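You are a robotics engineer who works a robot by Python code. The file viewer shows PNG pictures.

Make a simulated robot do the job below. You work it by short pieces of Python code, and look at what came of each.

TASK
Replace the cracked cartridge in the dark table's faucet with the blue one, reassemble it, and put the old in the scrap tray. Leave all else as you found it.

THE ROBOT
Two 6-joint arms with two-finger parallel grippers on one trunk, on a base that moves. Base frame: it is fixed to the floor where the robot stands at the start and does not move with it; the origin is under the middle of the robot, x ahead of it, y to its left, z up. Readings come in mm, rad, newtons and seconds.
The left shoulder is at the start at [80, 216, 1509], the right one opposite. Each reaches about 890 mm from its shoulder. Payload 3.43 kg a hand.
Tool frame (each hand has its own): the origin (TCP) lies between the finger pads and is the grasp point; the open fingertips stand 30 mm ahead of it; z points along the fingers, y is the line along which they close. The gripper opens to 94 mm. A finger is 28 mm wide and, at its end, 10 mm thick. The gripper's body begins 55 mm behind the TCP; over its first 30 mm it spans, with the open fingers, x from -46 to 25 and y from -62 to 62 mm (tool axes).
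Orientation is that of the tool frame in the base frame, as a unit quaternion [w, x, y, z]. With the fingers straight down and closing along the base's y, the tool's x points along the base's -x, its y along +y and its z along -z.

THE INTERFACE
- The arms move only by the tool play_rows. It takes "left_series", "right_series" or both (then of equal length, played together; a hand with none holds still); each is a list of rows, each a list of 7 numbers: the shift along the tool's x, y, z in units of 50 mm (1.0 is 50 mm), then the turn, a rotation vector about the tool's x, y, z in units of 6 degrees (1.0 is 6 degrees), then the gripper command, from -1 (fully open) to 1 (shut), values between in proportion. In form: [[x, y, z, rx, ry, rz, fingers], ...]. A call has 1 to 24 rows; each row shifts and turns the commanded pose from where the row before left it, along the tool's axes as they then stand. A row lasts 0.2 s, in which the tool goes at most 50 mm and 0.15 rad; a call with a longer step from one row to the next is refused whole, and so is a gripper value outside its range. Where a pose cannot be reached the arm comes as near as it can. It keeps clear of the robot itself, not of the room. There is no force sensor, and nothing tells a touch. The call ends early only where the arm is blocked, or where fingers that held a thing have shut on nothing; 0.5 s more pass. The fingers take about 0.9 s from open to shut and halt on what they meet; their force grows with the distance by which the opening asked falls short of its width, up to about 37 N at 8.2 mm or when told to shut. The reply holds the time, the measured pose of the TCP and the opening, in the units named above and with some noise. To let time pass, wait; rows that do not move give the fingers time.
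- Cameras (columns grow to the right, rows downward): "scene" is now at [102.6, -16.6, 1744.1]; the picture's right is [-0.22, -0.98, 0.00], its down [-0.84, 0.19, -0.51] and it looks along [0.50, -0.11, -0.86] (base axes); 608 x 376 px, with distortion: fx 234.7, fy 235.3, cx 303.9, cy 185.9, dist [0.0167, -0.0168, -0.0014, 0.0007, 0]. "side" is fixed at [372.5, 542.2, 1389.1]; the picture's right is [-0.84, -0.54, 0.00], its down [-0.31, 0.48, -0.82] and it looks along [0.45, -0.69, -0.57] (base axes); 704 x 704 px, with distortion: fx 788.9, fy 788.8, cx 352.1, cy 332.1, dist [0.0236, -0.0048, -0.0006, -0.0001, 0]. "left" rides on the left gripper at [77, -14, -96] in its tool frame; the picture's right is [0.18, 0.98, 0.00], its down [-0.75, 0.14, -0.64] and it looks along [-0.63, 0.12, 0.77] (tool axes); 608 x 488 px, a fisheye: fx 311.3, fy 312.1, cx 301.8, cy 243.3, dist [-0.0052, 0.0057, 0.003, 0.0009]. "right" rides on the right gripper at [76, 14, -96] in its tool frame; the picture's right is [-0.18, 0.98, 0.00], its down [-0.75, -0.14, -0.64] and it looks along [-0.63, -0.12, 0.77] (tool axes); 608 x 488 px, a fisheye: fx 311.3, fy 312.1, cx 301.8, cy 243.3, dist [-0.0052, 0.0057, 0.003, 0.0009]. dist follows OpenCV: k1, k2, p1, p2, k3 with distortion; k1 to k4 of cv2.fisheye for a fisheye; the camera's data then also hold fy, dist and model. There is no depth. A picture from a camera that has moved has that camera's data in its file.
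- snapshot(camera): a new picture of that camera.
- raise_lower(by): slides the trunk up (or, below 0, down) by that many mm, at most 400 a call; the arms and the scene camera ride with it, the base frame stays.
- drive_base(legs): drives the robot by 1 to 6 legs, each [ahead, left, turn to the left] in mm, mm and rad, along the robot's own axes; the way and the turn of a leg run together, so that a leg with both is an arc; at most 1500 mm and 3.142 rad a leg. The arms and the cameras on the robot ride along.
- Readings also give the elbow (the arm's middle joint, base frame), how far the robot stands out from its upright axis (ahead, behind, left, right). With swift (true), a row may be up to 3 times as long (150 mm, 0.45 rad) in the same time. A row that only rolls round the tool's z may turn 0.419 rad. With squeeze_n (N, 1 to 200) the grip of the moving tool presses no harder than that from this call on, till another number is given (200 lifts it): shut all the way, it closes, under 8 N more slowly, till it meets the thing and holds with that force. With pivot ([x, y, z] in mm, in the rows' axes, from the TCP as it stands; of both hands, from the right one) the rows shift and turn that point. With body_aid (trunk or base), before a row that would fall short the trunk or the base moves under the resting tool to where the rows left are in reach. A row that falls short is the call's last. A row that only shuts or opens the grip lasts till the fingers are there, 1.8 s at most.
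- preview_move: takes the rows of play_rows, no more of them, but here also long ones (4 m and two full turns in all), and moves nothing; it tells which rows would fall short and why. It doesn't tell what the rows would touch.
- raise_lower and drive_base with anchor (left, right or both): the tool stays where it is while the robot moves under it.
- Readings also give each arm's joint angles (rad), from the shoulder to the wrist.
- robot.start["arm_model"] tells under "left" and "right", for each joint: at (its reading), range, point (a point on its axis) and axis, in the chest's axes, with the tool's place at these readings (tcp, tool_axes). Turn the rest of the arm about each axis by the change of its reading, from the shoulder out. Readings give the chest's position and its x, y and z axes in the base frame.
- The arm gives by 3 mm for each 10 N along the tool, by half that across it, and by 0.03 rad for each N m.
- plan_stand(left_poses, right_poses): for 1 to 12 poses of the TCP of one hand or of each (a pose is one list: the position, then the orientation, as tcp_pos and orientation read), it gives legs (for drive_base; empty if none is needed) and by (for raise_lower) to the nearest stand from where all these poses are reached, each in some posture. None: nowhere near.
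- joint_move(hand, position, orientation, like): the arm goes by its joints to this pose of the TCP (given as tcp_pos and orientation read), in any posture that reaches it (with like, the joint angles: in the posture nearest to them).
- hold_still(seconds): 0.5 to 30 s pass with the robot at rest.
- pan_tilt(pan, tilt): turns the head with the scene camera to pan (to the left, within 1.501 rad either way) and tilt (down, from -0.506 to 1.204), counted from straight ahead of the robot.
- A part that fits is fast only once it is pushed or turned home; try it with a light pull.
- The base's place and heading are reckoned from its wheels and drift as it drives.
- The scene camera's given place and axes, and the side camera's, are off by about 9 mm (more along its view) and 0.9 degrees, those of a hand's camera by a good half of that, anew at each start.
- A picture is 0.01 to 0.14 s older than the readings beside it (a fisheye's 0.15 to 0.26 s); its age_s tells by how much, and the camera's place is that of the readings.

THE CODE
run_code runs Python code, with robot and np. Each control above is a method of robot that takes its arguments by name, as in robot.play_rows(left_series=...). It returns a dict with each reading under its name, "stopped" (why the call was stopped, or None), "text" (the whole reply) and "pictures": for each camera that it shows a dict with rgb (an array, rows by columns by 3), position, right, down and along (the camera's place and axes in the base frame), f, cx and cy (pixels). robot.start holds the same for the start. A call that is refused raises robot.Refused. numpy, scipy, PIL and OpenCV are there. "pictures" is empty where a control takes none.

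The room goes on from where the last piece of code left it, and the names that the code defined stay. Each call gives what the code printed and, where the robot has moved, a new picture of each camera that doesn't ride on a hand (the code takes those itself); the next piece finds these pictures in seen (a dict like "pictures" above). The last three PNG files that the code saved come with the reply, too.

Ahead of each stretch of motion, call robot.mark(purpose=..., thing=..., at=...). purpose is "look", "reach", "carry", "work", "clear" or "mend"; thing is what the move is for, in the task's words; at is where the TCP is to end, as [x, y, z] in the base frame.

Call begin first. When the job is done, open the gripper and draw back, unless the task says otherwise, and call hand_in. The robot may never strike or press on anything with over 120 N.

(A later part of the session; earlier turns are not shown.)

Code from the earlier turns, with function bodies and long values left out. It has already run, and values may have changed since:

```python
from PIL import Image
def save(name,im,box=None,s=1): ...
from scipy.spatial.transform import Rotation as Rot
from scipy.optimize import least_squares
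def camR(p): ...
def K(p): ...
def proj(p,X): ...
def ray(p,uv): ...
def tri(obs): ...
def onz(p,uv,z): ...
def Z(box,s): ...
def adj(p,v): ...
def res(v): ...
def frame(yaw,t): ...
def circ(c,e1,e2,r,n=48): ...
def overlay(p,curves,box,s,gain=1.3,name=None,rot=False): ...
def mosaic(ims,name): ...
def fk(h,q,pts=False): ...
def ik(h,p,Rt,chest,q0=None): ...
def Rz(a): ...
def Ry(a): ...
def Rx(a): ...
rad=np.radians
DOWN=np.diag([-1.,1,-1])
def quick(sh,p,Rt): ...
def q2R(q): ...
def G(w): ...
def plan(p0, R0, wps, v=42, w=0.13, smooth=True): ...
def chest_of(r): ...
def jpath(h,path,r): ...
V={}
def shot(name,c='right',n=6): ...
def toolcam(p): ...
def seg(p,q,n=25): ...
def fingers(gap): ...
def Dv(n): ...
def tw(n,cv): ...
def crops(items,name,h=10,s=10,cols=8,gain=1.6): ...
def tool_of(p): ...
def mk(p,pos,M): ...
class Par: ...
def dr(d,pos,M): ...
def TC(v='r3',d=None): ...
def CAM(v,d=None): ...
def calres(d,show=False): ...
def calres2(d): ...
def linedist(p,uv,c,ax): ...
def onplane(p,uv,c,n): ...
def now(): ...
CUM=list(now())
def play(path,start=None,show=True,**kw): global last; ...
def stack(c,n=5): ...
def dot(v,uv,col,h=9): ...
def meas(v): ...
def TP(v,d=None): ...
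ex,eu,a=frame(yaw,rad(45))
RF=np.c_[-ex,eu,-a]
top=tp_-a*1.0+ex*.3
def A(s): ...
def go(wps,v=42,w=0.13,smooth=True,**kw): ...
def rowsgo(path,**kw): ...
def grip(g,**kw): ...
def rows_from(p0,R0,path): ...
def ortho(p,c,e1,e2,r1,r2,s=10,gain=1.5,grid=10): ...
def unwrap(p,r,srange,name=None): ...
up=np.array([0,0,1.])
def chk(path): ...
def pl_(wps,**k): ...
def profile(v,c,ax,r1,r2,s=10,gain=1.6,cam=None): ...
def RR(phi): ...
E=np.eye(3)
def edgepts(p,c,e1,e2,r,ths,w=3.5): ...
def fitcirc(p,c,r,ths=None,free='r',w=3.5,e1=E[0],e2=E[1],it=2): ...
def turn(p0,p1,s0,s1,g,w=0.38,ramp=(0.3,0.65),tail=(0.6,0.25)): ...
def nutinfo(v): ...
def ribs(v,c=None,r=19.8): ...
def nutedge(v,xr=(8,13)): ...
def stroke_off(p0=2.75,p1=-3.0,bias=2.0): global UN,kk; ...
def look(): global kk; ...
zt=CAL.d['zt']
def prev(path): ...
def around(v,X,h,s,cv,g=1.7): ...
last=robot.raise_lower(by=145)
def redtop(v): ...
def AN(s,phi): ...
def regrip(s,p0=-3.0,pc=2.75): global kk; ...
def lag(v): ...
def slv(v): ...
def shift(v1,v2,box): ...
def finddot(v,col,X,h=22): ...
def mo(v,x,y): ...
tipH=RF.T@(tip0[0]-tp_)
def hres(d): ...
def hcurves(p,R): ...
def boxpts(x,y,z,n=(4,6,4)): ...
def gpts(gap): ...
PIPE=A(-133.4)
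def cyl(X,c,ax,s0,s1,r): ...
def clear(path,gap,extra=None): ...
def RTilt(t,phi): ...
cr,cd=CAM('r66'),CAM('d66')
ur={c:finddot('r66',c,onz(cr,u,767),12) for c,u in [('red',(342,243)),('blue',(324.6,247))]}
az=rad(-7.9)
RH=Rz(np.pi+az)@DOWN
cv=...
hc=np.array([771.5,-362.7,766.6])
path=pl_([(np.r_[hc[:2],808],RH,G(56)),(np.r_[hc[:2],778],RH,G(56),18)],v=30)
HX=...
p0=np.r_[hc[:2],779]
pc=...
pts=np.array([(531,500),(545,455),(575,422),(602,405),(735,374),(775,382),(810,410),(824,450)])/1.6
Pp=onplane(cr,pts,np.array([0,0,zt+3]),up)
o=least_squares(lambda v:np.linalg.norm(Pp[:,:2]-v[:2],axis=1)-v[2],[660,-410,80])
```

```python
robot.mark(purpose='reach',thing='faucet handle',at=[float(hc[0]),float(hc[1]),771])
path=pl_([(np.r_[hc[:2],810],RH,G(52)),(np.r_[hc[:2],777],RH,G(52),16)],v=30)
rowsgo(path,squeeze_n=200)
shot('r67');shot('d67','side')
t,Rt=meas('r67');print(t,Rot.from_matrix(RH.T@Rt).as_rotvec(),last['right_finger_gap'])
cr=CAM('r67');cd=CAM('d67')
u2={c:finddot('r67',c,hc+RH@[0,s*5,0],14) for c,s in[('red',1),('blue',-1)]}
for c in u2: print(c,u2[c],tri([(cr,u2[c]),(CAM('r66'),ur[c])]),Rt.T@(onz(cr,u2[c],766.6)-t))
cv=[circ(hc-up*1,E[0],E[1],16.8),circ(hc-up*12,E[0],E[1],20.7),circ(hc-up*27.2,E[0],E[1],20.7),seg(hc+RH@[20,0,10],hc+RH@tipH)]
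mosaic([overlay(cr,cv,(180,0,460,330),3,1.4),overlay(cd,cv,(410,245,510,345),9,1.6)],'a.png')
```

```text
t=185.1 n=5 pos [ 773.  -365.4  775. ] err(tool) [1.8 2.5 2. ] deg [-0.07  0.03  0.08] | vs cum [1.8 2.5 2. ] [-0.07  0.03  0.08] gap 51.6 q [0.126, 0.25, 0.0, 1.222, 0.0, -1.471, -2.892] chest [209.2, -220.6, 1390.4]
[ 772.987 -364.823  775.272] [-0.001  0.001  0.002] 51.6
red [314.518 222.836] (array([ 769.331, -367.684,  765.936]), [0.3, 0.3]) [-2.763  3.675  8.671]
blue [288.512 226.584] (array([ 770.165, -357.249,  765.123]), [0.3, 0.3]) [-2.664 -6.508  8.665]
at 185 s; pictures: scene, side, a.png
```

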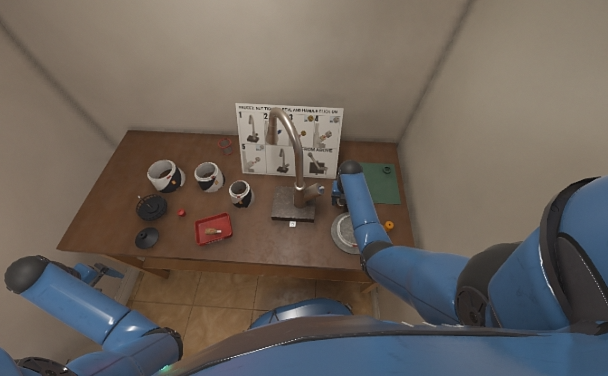

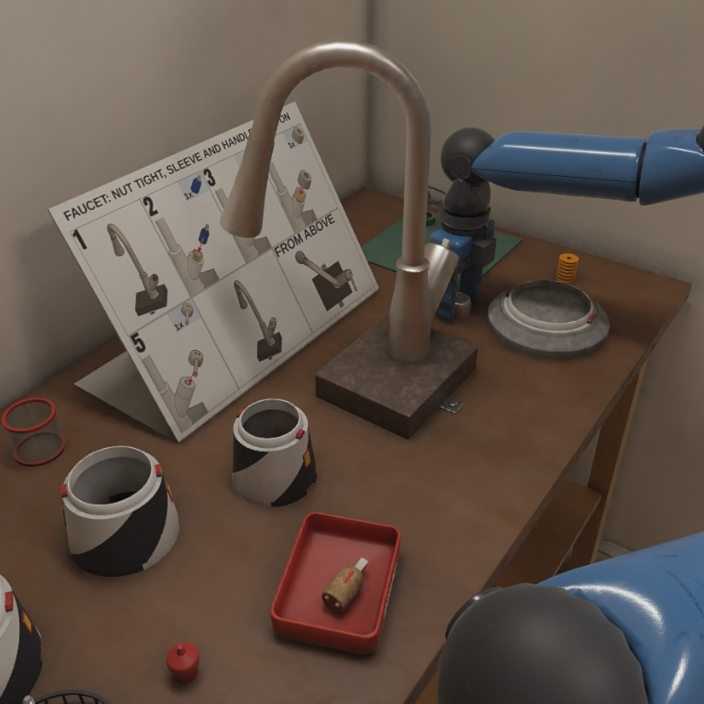

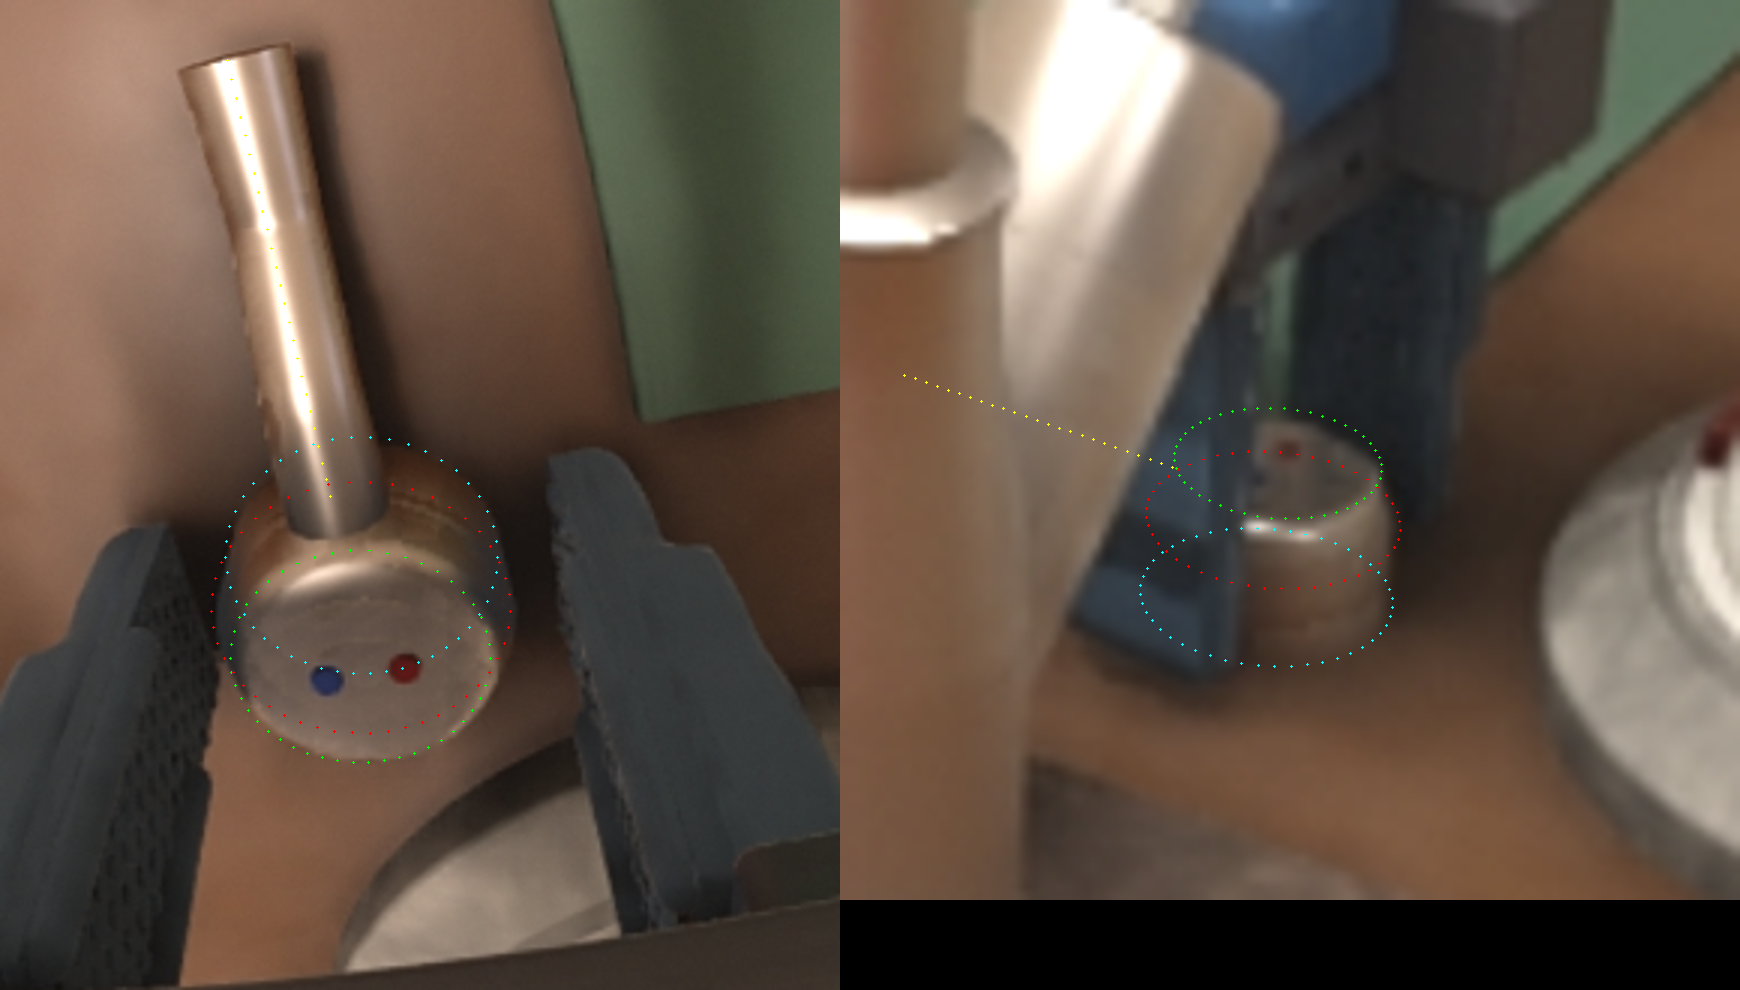

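```python
def hpose(v,tipuv=None,zfix=None):
    c=TC(v);out={}
    t,Rt=TP(v)
    for col,s in[('red',1),('blue',-1)]:
        out[col]=finddot(v,col,t+Rt@[0,5*s,6],20)
    return out
for v in('r4','r5','r67'):
    u=hpose(v);d1=ray(TC(v),u['red']);d2=ray(TC(v),u['blue'])
    for z in(8,9,10):
        P1,P2=onz(TC(v),u['red'],z),onz(TC(v),u['blue'],z);print(v,z,((P1+P2)/2).round(2),np.linalg.norm(P1-P2).round(2))
t,Rt=meas('r67');CUM[0]=t.copy()
tg=t+RH@[-2.6,-1.3,4.2]
rowsgo([(t+(tg-t)*.6,RH,G(52)),(tg,RH,G(52)),(tg,RH,1)])
shot('r68');shot('d68','side')
t,Rt=meas('r68');print(t,last['right_finger_gap'])
u=hpose('r68');print(u)
for z in(3,4,5,6):
    P1,P2=onz(TC('r68'),u['red'],z),onz(TC('r68'),u['blue'],z);print(z,((P1+P2)/2).round(2),(P1-P2).round(2))
mosaic([overlay(CAM('r68'),cv,(180,0,460,330),3,1.4),overlay(CAM('d68'),[],(410,245,510,345),9,1.8)],'a.png')
```

```text
r4 8 [-0.3   0.27  8.  ] 10.05
r4 9 [-1.01  0.14  9.  ] 10.15
r4 10 [-1.72  0.01 10.  ] 10.26
r5 8 [2.05 0.26 8.  ] 9.78
r5 9 [1.36 0.13 9.  ] 9.89
r5 10 [ 0.67  0.   10.  ] 9.99
r67 8 [-2.22 -1.32  8.  ] 10.11
r67 9 [-2.96 -1.46  9.  ] 10.22
r67 10 [-3.69 -1.61 10.  ] 10.32
t=186.8 n=3 pos [ 771.4 -362.   771. ] err(tool) [ 0.7 -1.3  0.1] deg [-0.08  0.06  0.1 ] | vs cum [ 0.7 -1.3  0.1] [-0.08  0.06  0.1 ] gap 40.1 q [0.117, 0.248, 0.0, 1.213, -0.002, -1.459, -2.883] chest [209.3, -220.6, 1390.4]
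[ 771.215 -361.576  771.   ] 40.1
{'red': array([316.77 , 220.873]), 'blue': array([290.027, 224.974])}
3 [2.1  0.21 3.  ] [0.01 9.83 0.  ]
4 [1.37 0.08 4.  ] [0.01 9.93 0.  ]
5 [ 0.65 -0.06  5.  ] [ 0.01 10.04 -0.  ]
6 [-0.08 -0.19  6.  ] [ 0.01 10.15  0.  ]
at 187 s; pictures: scene, side, a.png
```

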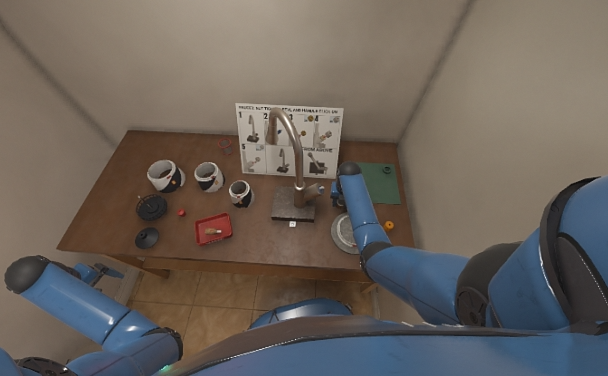

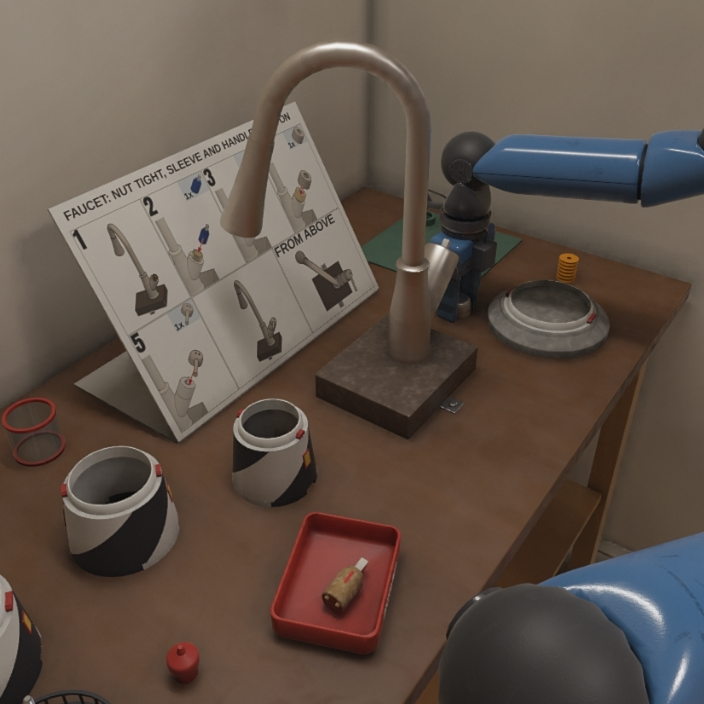

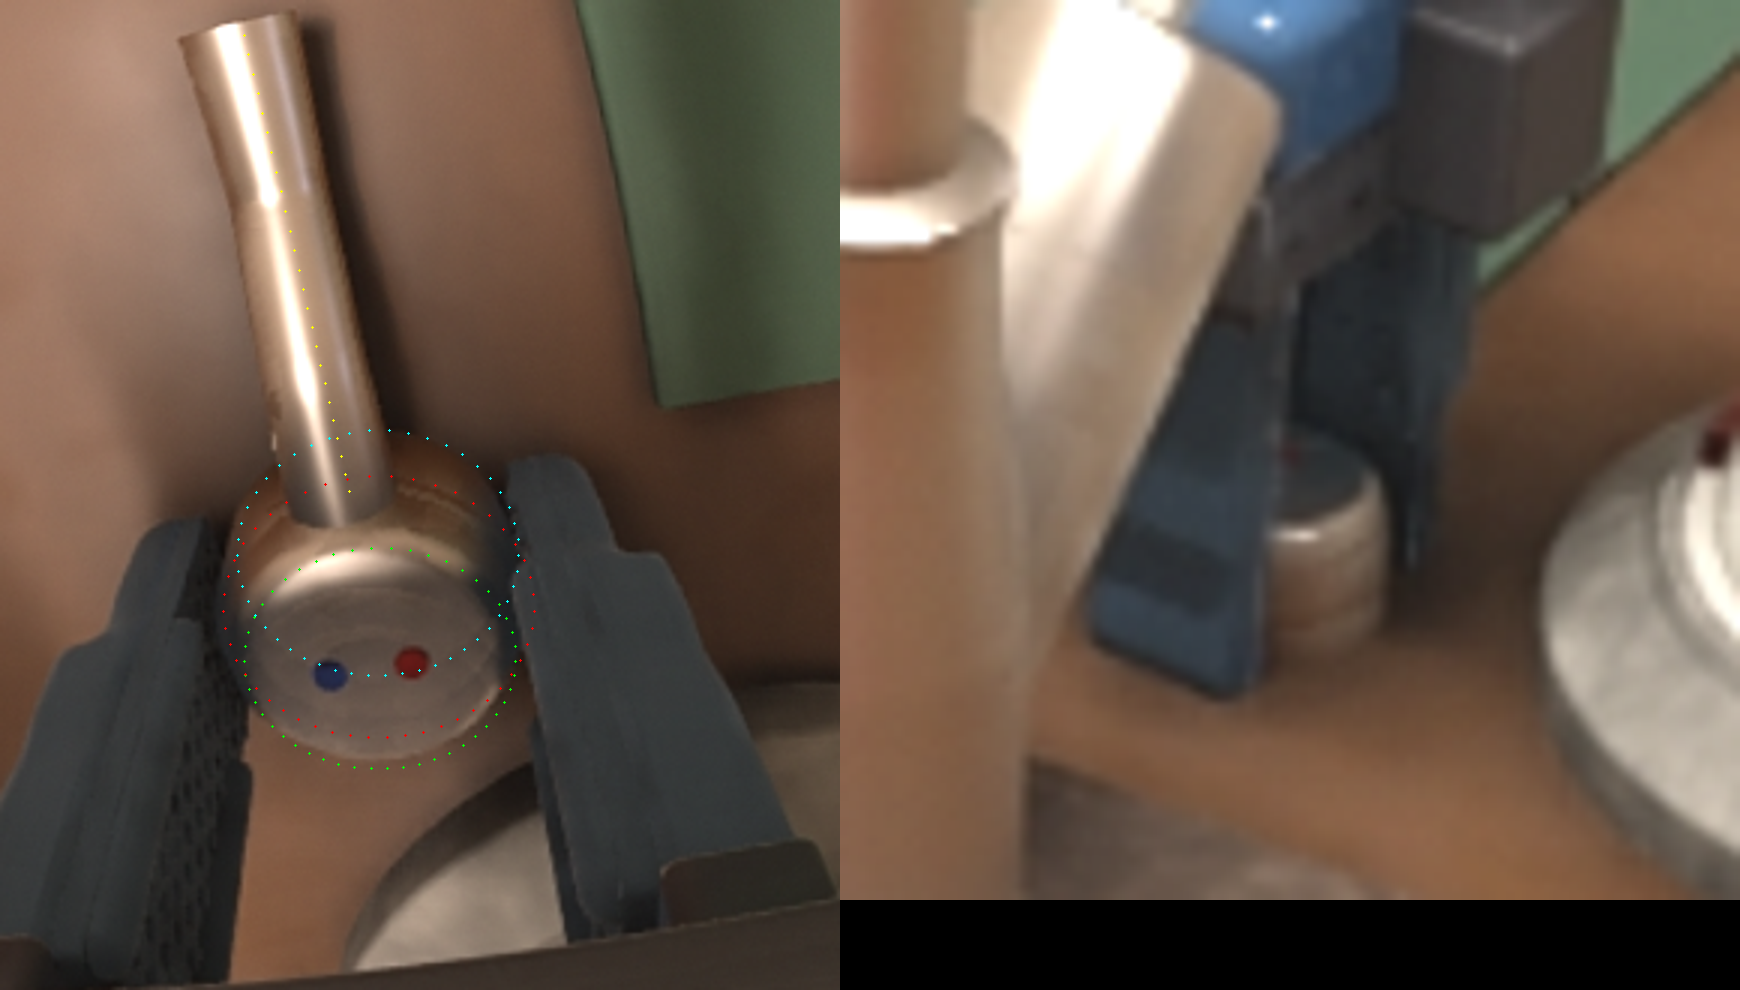

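```python
robot.mark(purpose='carry',thing='faucet handle',at=[float(x) for x in A(5)])
p0=CUM[0].copy()
rowsgo([(p0+up*4,RH,1),(p0+up*10,RH,1)])
shot('r69');shot('d69','side')
print(meas('r69')[0],last['right_finger_gap'])
print(hpose('r68'),hpose('r69'))
print(shift('r68','r69',(282,210,326,236)),shift('r68','r69',(236,2,286,40)))
mosaic([overlay(CAM('r69'),[],(180,0,460,330),3,1.4),overlay(CAM('d69'),[],(410,245,510,345),9,1.8)],'a.png')
```

```text
t=187.6 n=2 pos [ 771.4 -362.4  780. ] err(tool) [ 0.6 -0.9  1.1] deg [-0.2  -0.02  0.06] | vs cum [ 0.6 -0.9  1.1] [-0.2  -0.02  0.06] gap 40.1 q [0.117, 0.241, 0.0, 1.25, 0.0, -1.491, -2.883] chest [209.4, -220.6, 1390.3]
[ 770.928 -361.741  780.138] 40.1
{'red': array([316.77 , 220.873]), 'blue': array([290.027, 224.974])} {'red': array([316.805, 221.001]), 'blue': array([289.699, 225.063])}
(array([ 0.04, -0.02]), 0.996) (array([-0.02,  0.01]), 0.999)
at 188 s; pictures: scene, side, a.png
```

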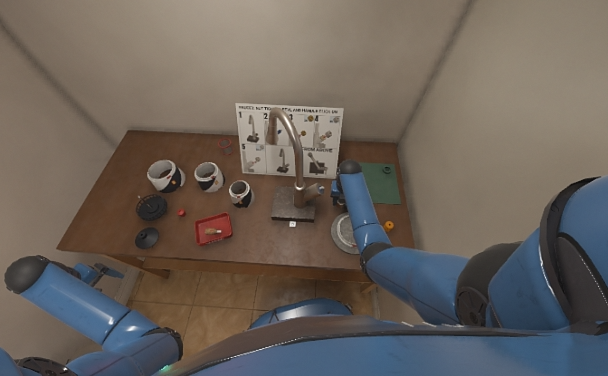

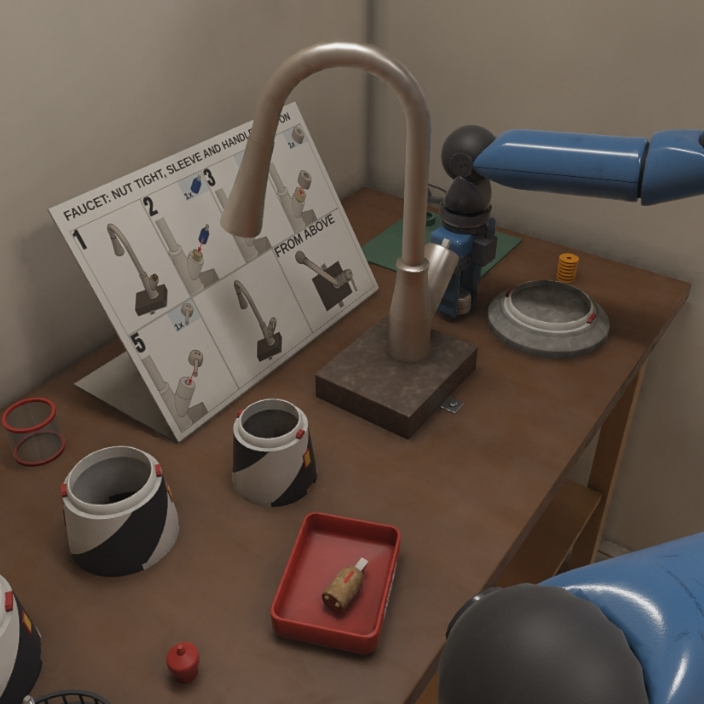

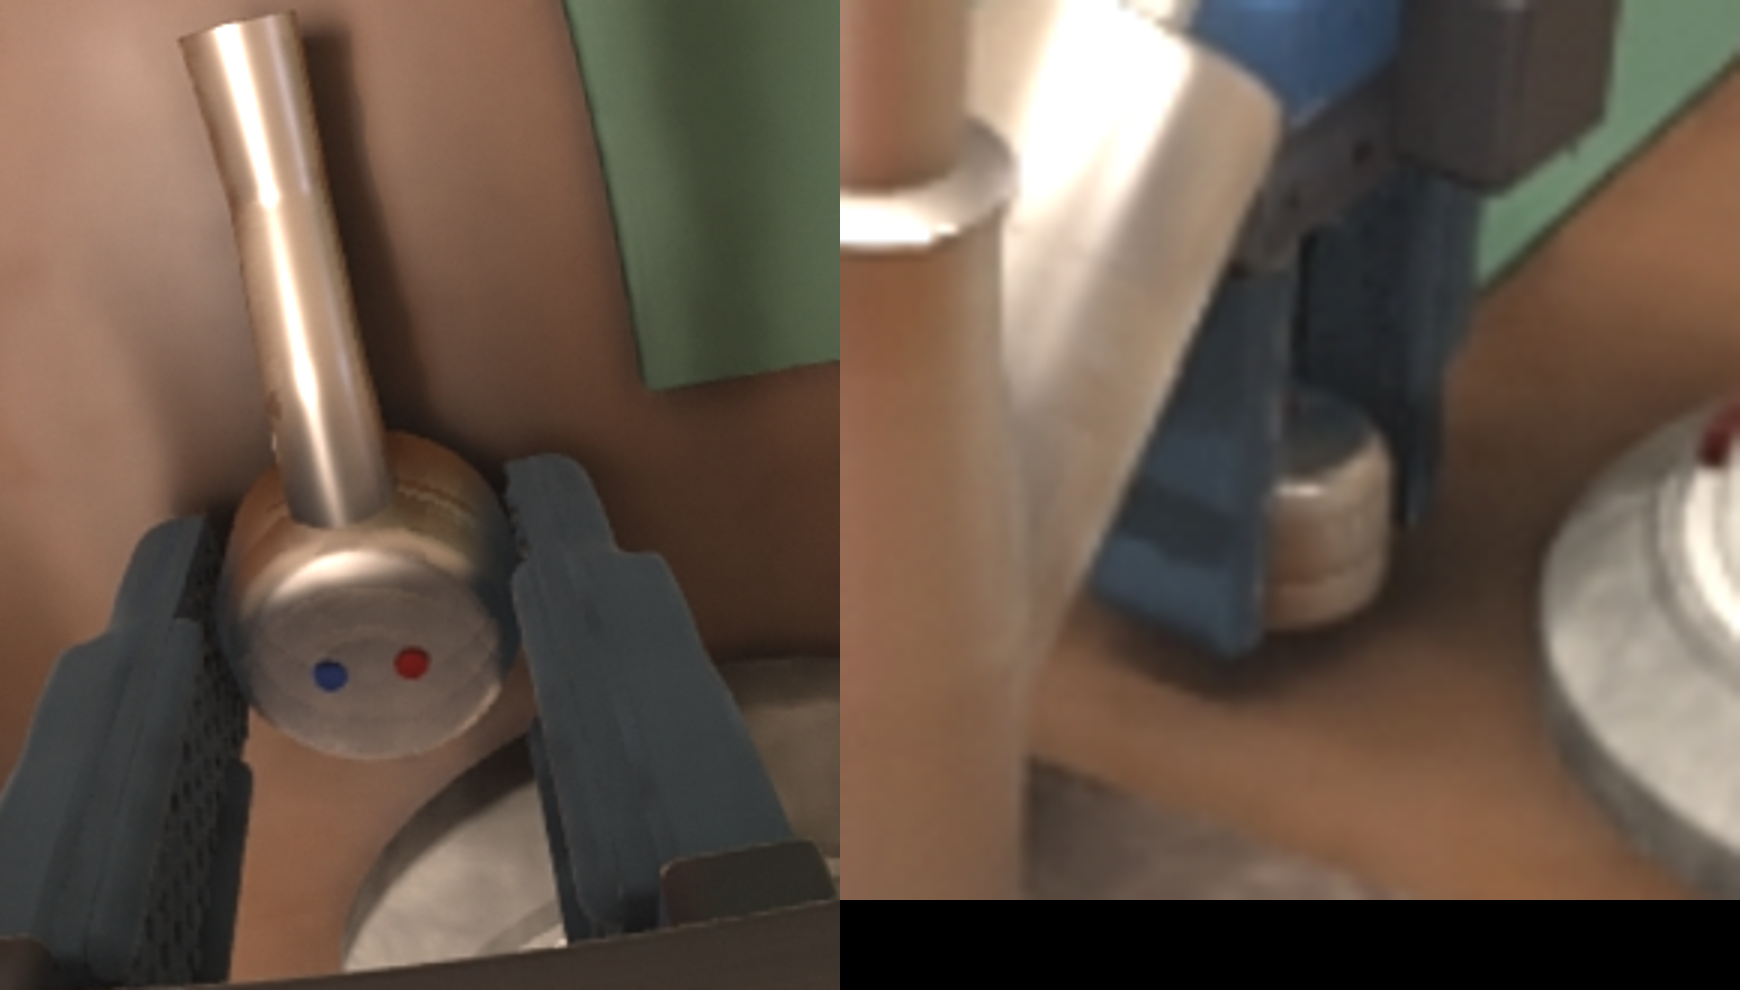

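```python
hoff=np.array([1.0,0,0])
AH=lambda s:A(s)-RF@hoff
p0=CUM[0].copy()
pc=pl_([(p0+[3,-12,30],RTilt(1,-2.8),1),((784,-392,860),RTilt(8,-2.15),1),((768,-375,925),RTilt(30,-1.0),1),(AH(58),RR(-.17),1),(AH(27),RF,1,20)],w=.147)
print(chk(pc),clear(pc,41,HX));prev(pc)
for v in('r4','r5','r60','r61','r62','r63'):
    t,Rt=TP(v);print(v,(RF.T@(t-top)).round(2),np.degrees(Rot.from_matrix(RF.T@Rt).as_rotvec()).round(2))
```

```text
n 24 wrist -1.89 roll -2.84 0.13 elbow q 1.28 err 0.0 elbow z 1039.0
True [23. 24. 25. 31. 42. 55. 69. 78. 81. 75. 70. 66. 63. 60. 55. 51. 46. 44. 43. 42. 42. 37. 22. 17.]
every row is in reach
r4 [-0.18 -0.4  -8.22] [ 0.25 -0.1  -0.01]
r5 [  0.06  -0.04 -10.92] [-0.17 -0.09  0.05]
r60 [-0.36  0.41 29.16] [-0.04  0.01 -0.06]
r61 [-0.34  0.43 29.17] [-0.02  0.02 -0.04]
r62 [-0.34  0.43 29.17] [-0.02  0.02 -0.04]
r63 [ -0.91   1.41 -30.72] [ 0.03 -0.01 -0.01]
at 188 s; pictures: scene, side
```

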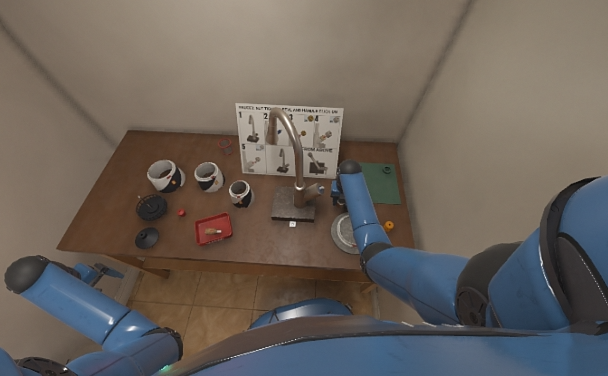

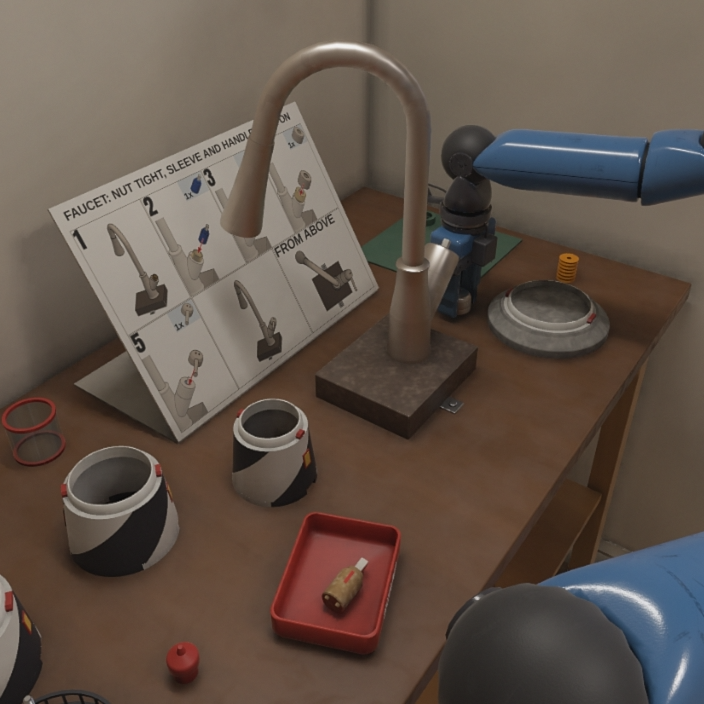

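```python
rowsgo(pc)
shot('r70');shot('d70','side')
t,Rt=TP('r70');print((RF.T@(t-top)).round(2),np.degrees(Rot.from_matrix(RF.T@Rt).as_rotvec()).round(2),last['right_finger_gap'])
print(hpose('r69'),hpose('r70'))
sl=[circ(A(-27),RF[:,0],RF[:,1],22.8),circ(A(-63),RF[:,0],RF[:,1],23.9)]
mosaic([overlay(CAM(k),sl,(200,0,460,270),3.6,1.4) for k in('r70','r63')],'a.png')
mosaic([profile(k,top,a,(-45,45),(-50,40),9) for k in('d70','d3')],'b.png')
```

```text
t=193.1 n=24 pos [ 758.2 -304.9  931.5] err(tool) [-1.6  2.5  1. ] deg [-0.34 -0.21 -0.15] | vs cum [-1.6  2.5  1. ] [-0.34 -0.21 -0.15] gap 40.1 q [0.326, 0.164, 0.0, 1.641, 0.808, -1.759, 0.138] chest [209.6, -220.5, 1390.3]
[ -1.79   2.74 -25.82] [-0.26 -0.15 -0.14] 40.1
{'red': array([316.805, 221.001]), 'blue': array([289.699, 225.063])} {'red': array([316.455, 220.365]), 'blue': array([289.44 , 224.831])}
at 193 s; pictures: scene, side, a.png, b.png
```

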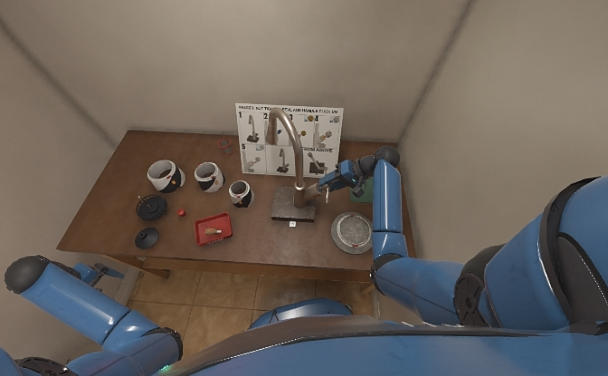

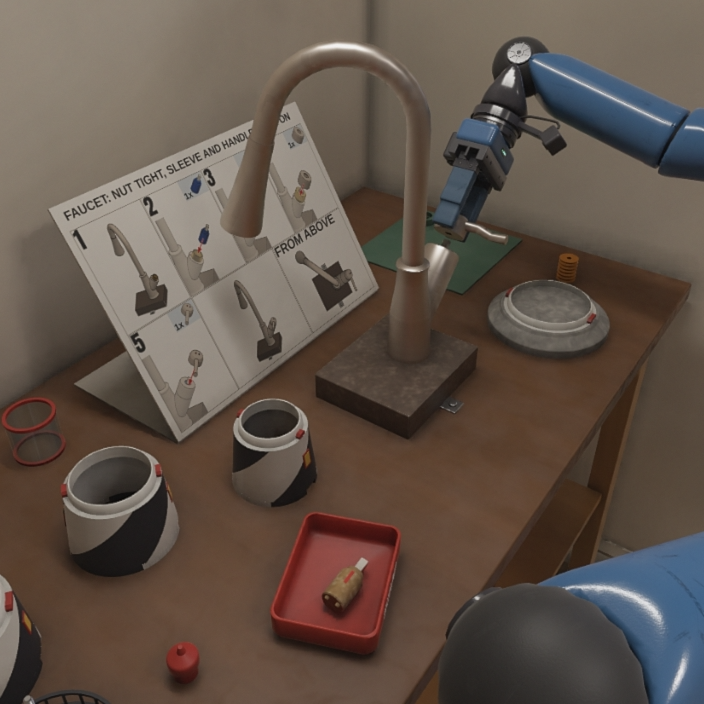

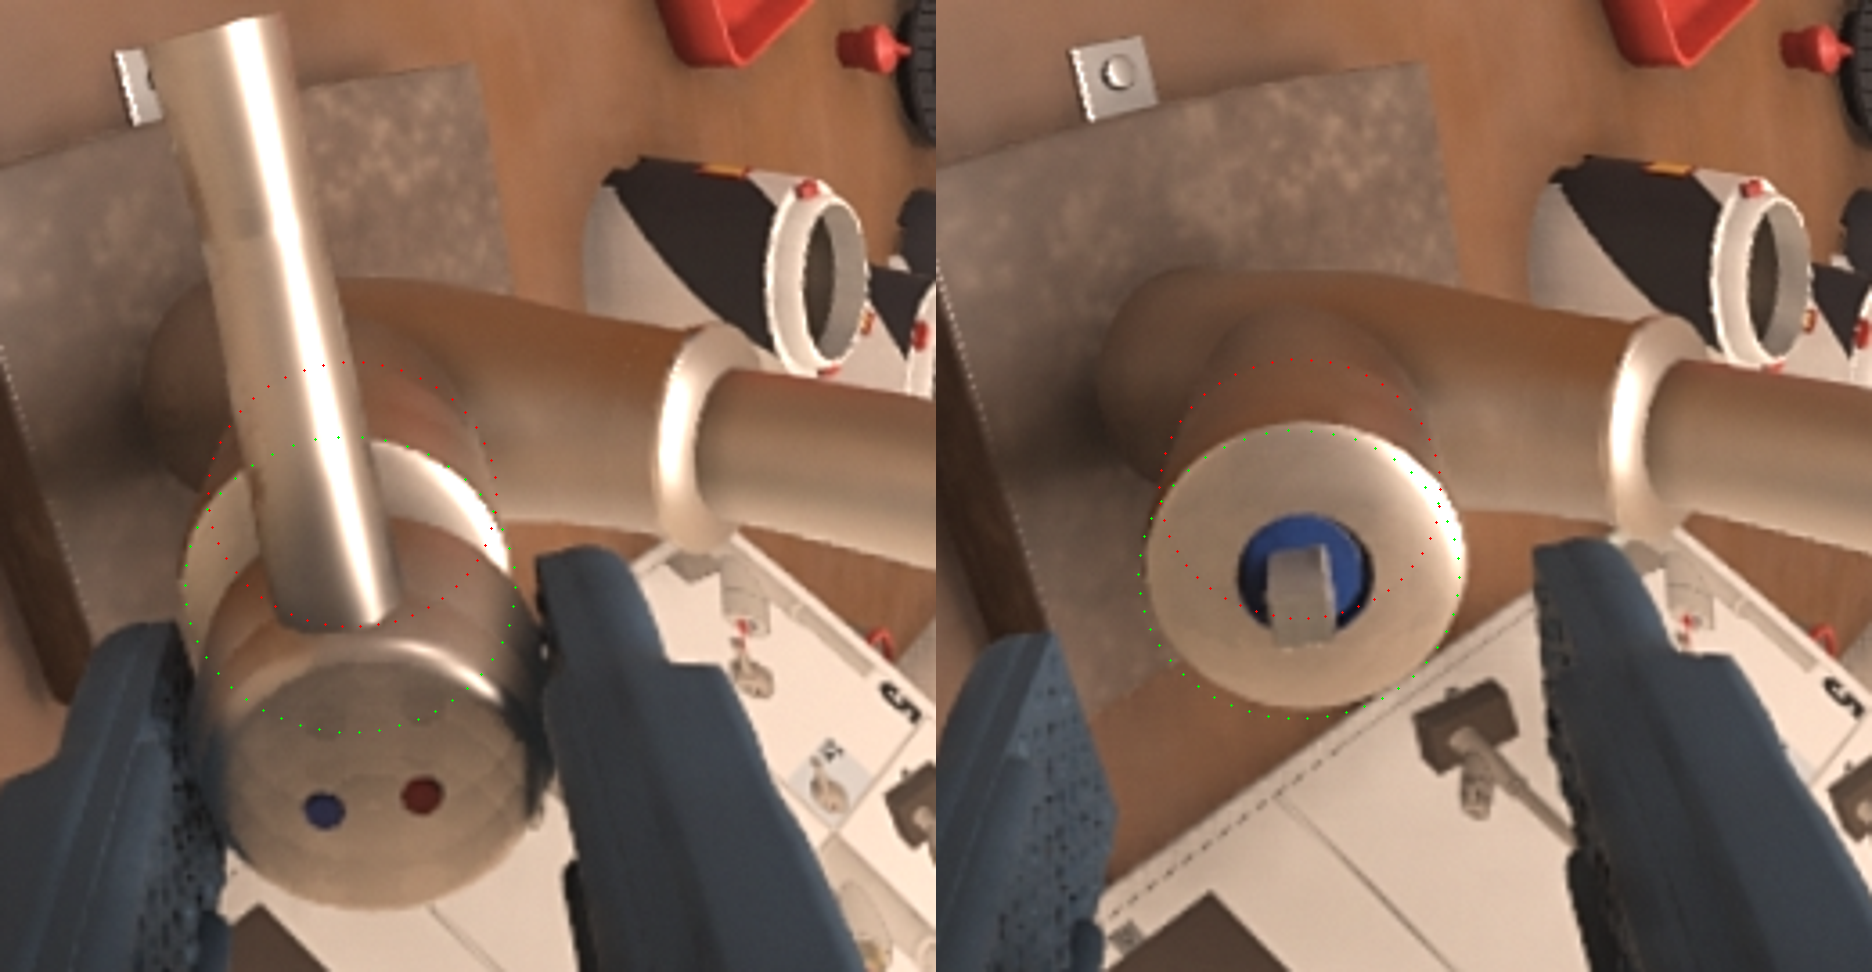

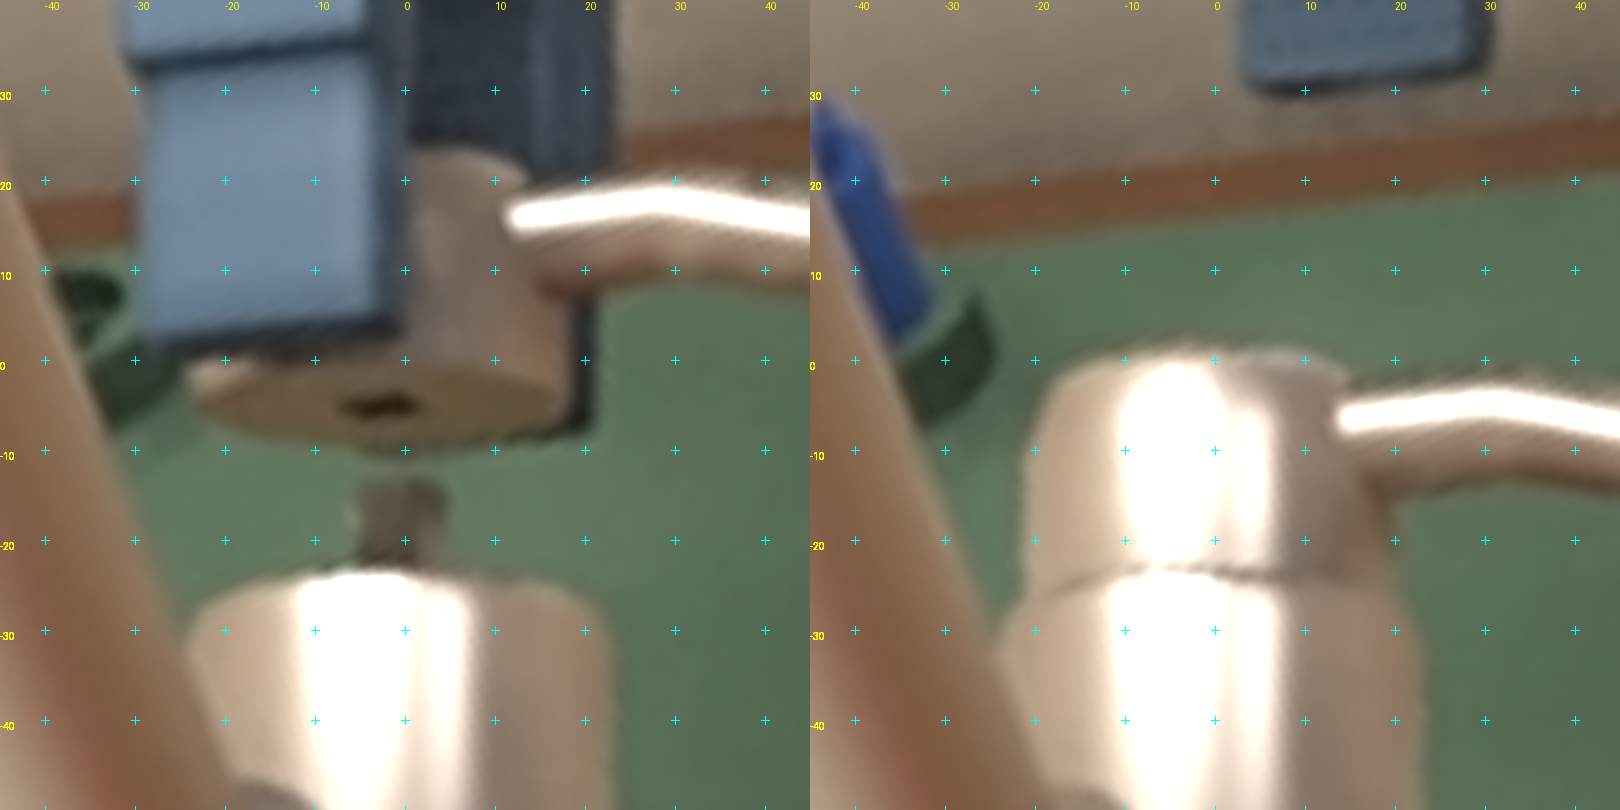

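```python
cdv=CAM('d70');b=np.cross(a,cdv['position']-top);b/=np.linalg.norm(b);print('b in RF',RF.T@b)
ths=list(range(-85,-28,4))+list(range(22,80,4))
for v in('r63','r70'):
    t,Rt=TP(v);c=Rt.T@(A(-27.5)-t)
    print(v,c.round(2),fitcirc(TC(v),c,22.5,ths,'n'),fitcirc(TC(v),c,22.5,ths,'r'))
t,Rt=TP('r63');c=Rt.T@(A(-27.5)-t);print(fitcirc(TC('r63'),c,22.5,None,'r'));c=Rt.T@(A(-26)-t);print(c,fitcirc(TC('r63'),c,9.65,list(range(-120,120,8)),'r'))
# handle in tool frame
for v,z in(('r4',8.22),('r69',4.6),('r70',4.6)):
    u=hpose(v);P1,P2=onz(TC(v),u['red'],z),onz(TC(v),u['blue'],z);print(v,((P1+P2)/2).round(2),(P1-P2).round(2))
ims=[ortho(TC(v),np.array([0,0,z+13.6]),E[1],E[0],(-15,15),(40,85),14,1.4,5) for v,z in(('r4',8.22),('r69',4.6),('r70',4.6))]
t,Rt=TP('r63');c=Rt.T@(A(-13.5)-t);print(c)
ims.append(ortho(TC('r63'),np.array([0,0,c[2]]),E[1],E[0],(-12,12),(-12,16),22,1.5,2))
mosaic(ims,'a.png')
mosaic([profile('d70',top,a,(-28,28),(-32,6),22,2.2)],'b.png')
```

```text
b in RF [ 0.908 -0.418  0.   ]
r63 [ 0.92 -1.37 58.22] (array([ 2.33, -0.25, 58.22]), 22.5, 0.04) (array([ 2.17, -0.23, 58.22]), 22.61, 0.03)
r70 [ 1.94 -2.98 53.3 ] (array([ 2.31, -3.6 , 53.3 ]), 22.5, 0.04) (array([ 2.08, -3.59, 53.3 ]), 22.65, 0.04)
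(array([ 2.15, -0.23, 58.22]), 22.62, 0.06)
[ 0.919 -1.374 56.721] (array([ 2.18, -0.26, 56.72]), 9.58, 0.04)
r4 [-0.46  0.24  8.22] [ 0.14 10.07  0.  ]
r69 [ 0.9  -0.07  4.6 ] [-0.03 10.13  0.  ]
r70 [ 1.11 -0.14  4.6 ] [ 0.16 10.12  0.  ]
[ 0.917 -1.382 44.221]
at 193 s; pictures: a.png, b.png
```

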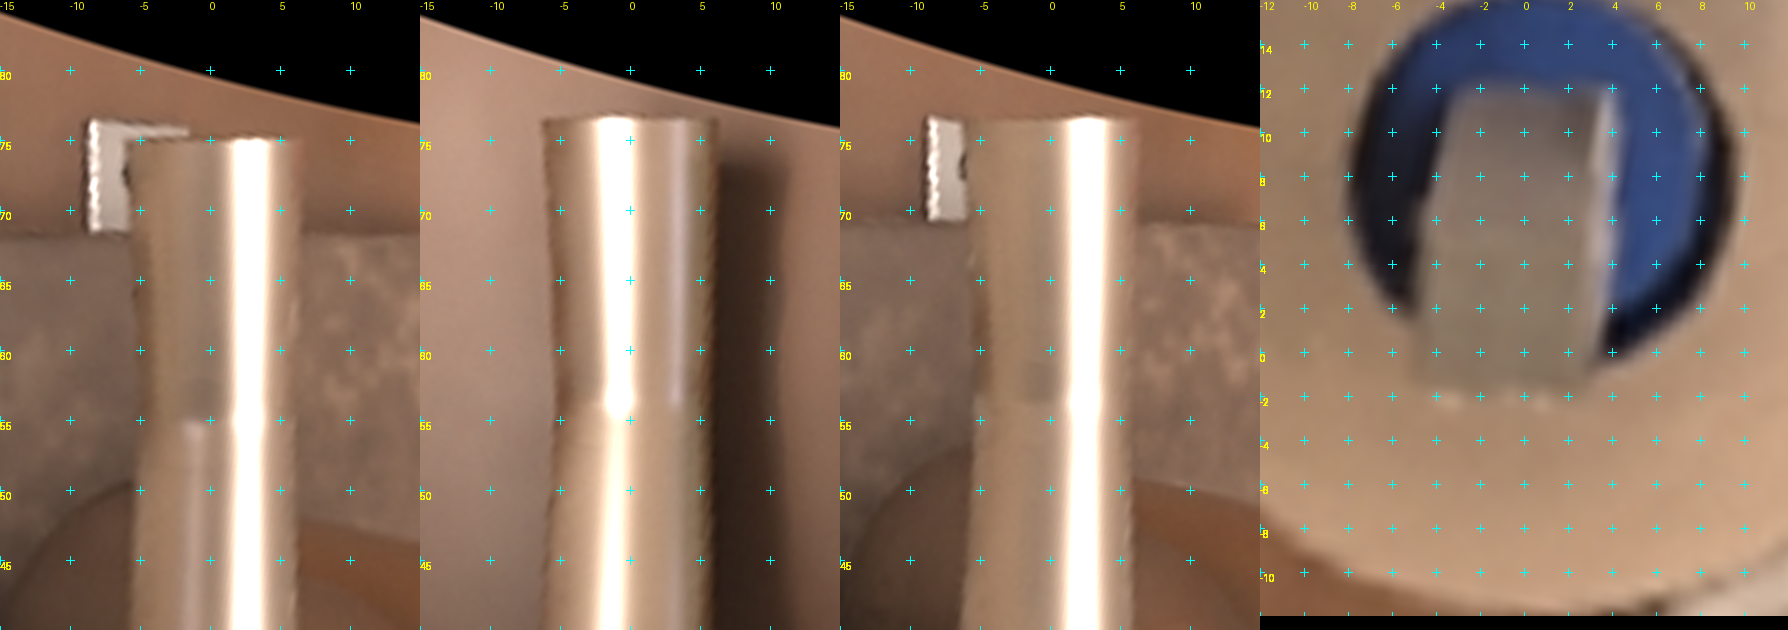

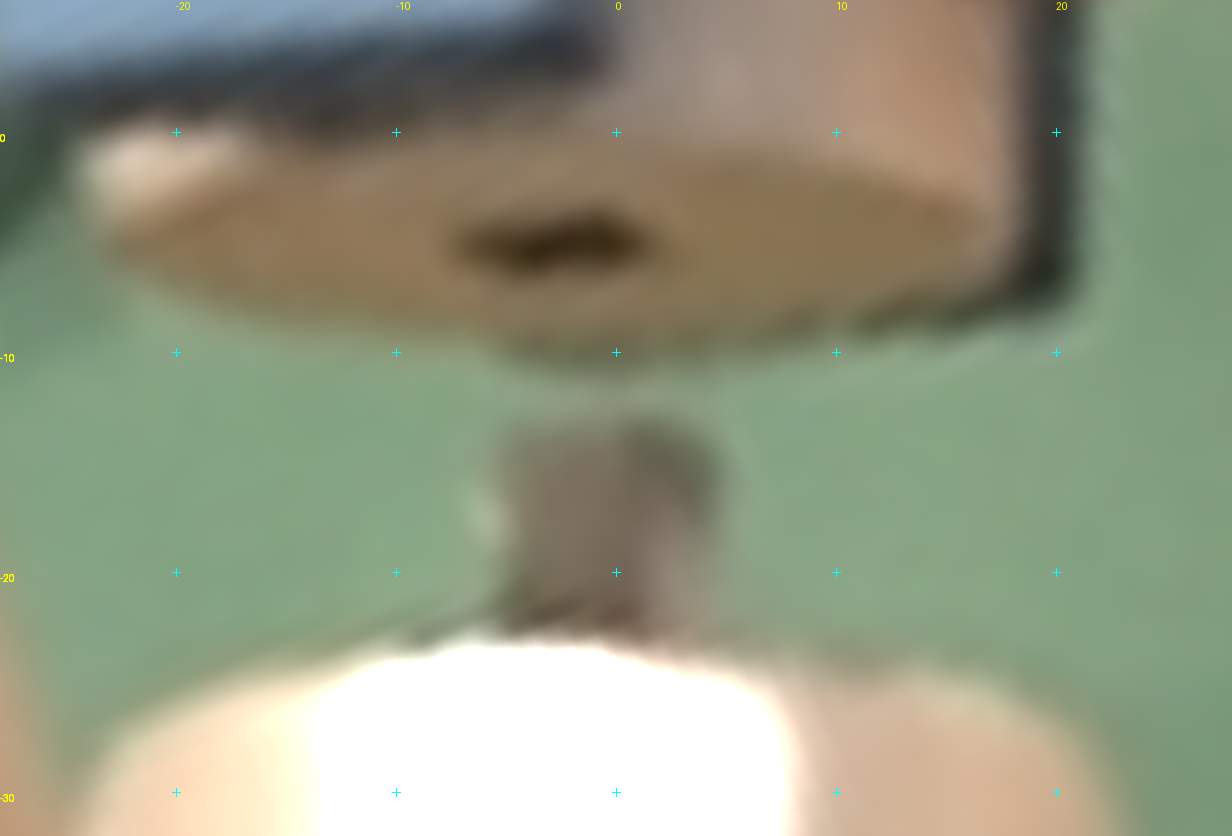

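```python
CUM[0]=CUM[0]-RF@np.array([1.0,-3.1,0])
p0=CUM[0].copy();tg=AH(21)
rowsgo([(p0+(tg-p0)*f,RF,1) for f in(.35,.75,1)])
def look(i):
    r,d=f'r{i}',f'd{i}';shot(r);shot(d,'side')
    t,Rt=TP(r);print('tcp',(RF.T@(t-top)).round(2),np.degrees(Rot.from_matrix(RF.T@Rt).as_rotvec()).round(2),last['right_finger_gap'])
    c=Rt.T@(A(-27.5)-t);print('sleeve',c.round(2),fitcirc(TC(r),c,22.63,list(range(-70,-30,3))+list(range(24,66,3)),'n'))
    print('slip',shift('r70',r,(282,210,326,236)),shift('r70',r,(255,2,282,30)))
    cc=fitcirc(TC(r),c,22.63,list(range(-70,-30,3))+list(range(24,66,3)),'n')[0]
    mosaic([overlay(TC(r),[circ(cc,E[0],E[1],22.63)],(210,0,400,270),3.4,1.4),profile(d,top,a,(-30,30),(-38,12),18,2.0)],'a.png')
look(71)
```

```text
t=194.1 n=3 pos [ 756.7 -302.   924.5] err(tool) [ 0.  -0.4  1.9] deg [-0.34 -0.21 -0.24] | vs cum [ 0.  -0.4  1.9] [-0.34 -0.21 -0.24] gap 40.1 q [0.325, 0.157, 0.0, 1.628, 0.805, -1.744, 0.124] chest [209.6, -220.6, 1390.3]
tcp [ -0.06  -0.43 -19.94] [-0.26 -0.15 -0.19] 40.1
sleeve [ 0.18  0.22 47.44] (array([ 1.24,  0.26, 47.44]), 22.63, 0.05)
slip (array([ 0.01, -0.02]), 0.999) (array([-0.02,  0.01]), 1.0)
at 194 s; pictures: scene, side, a.png
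```

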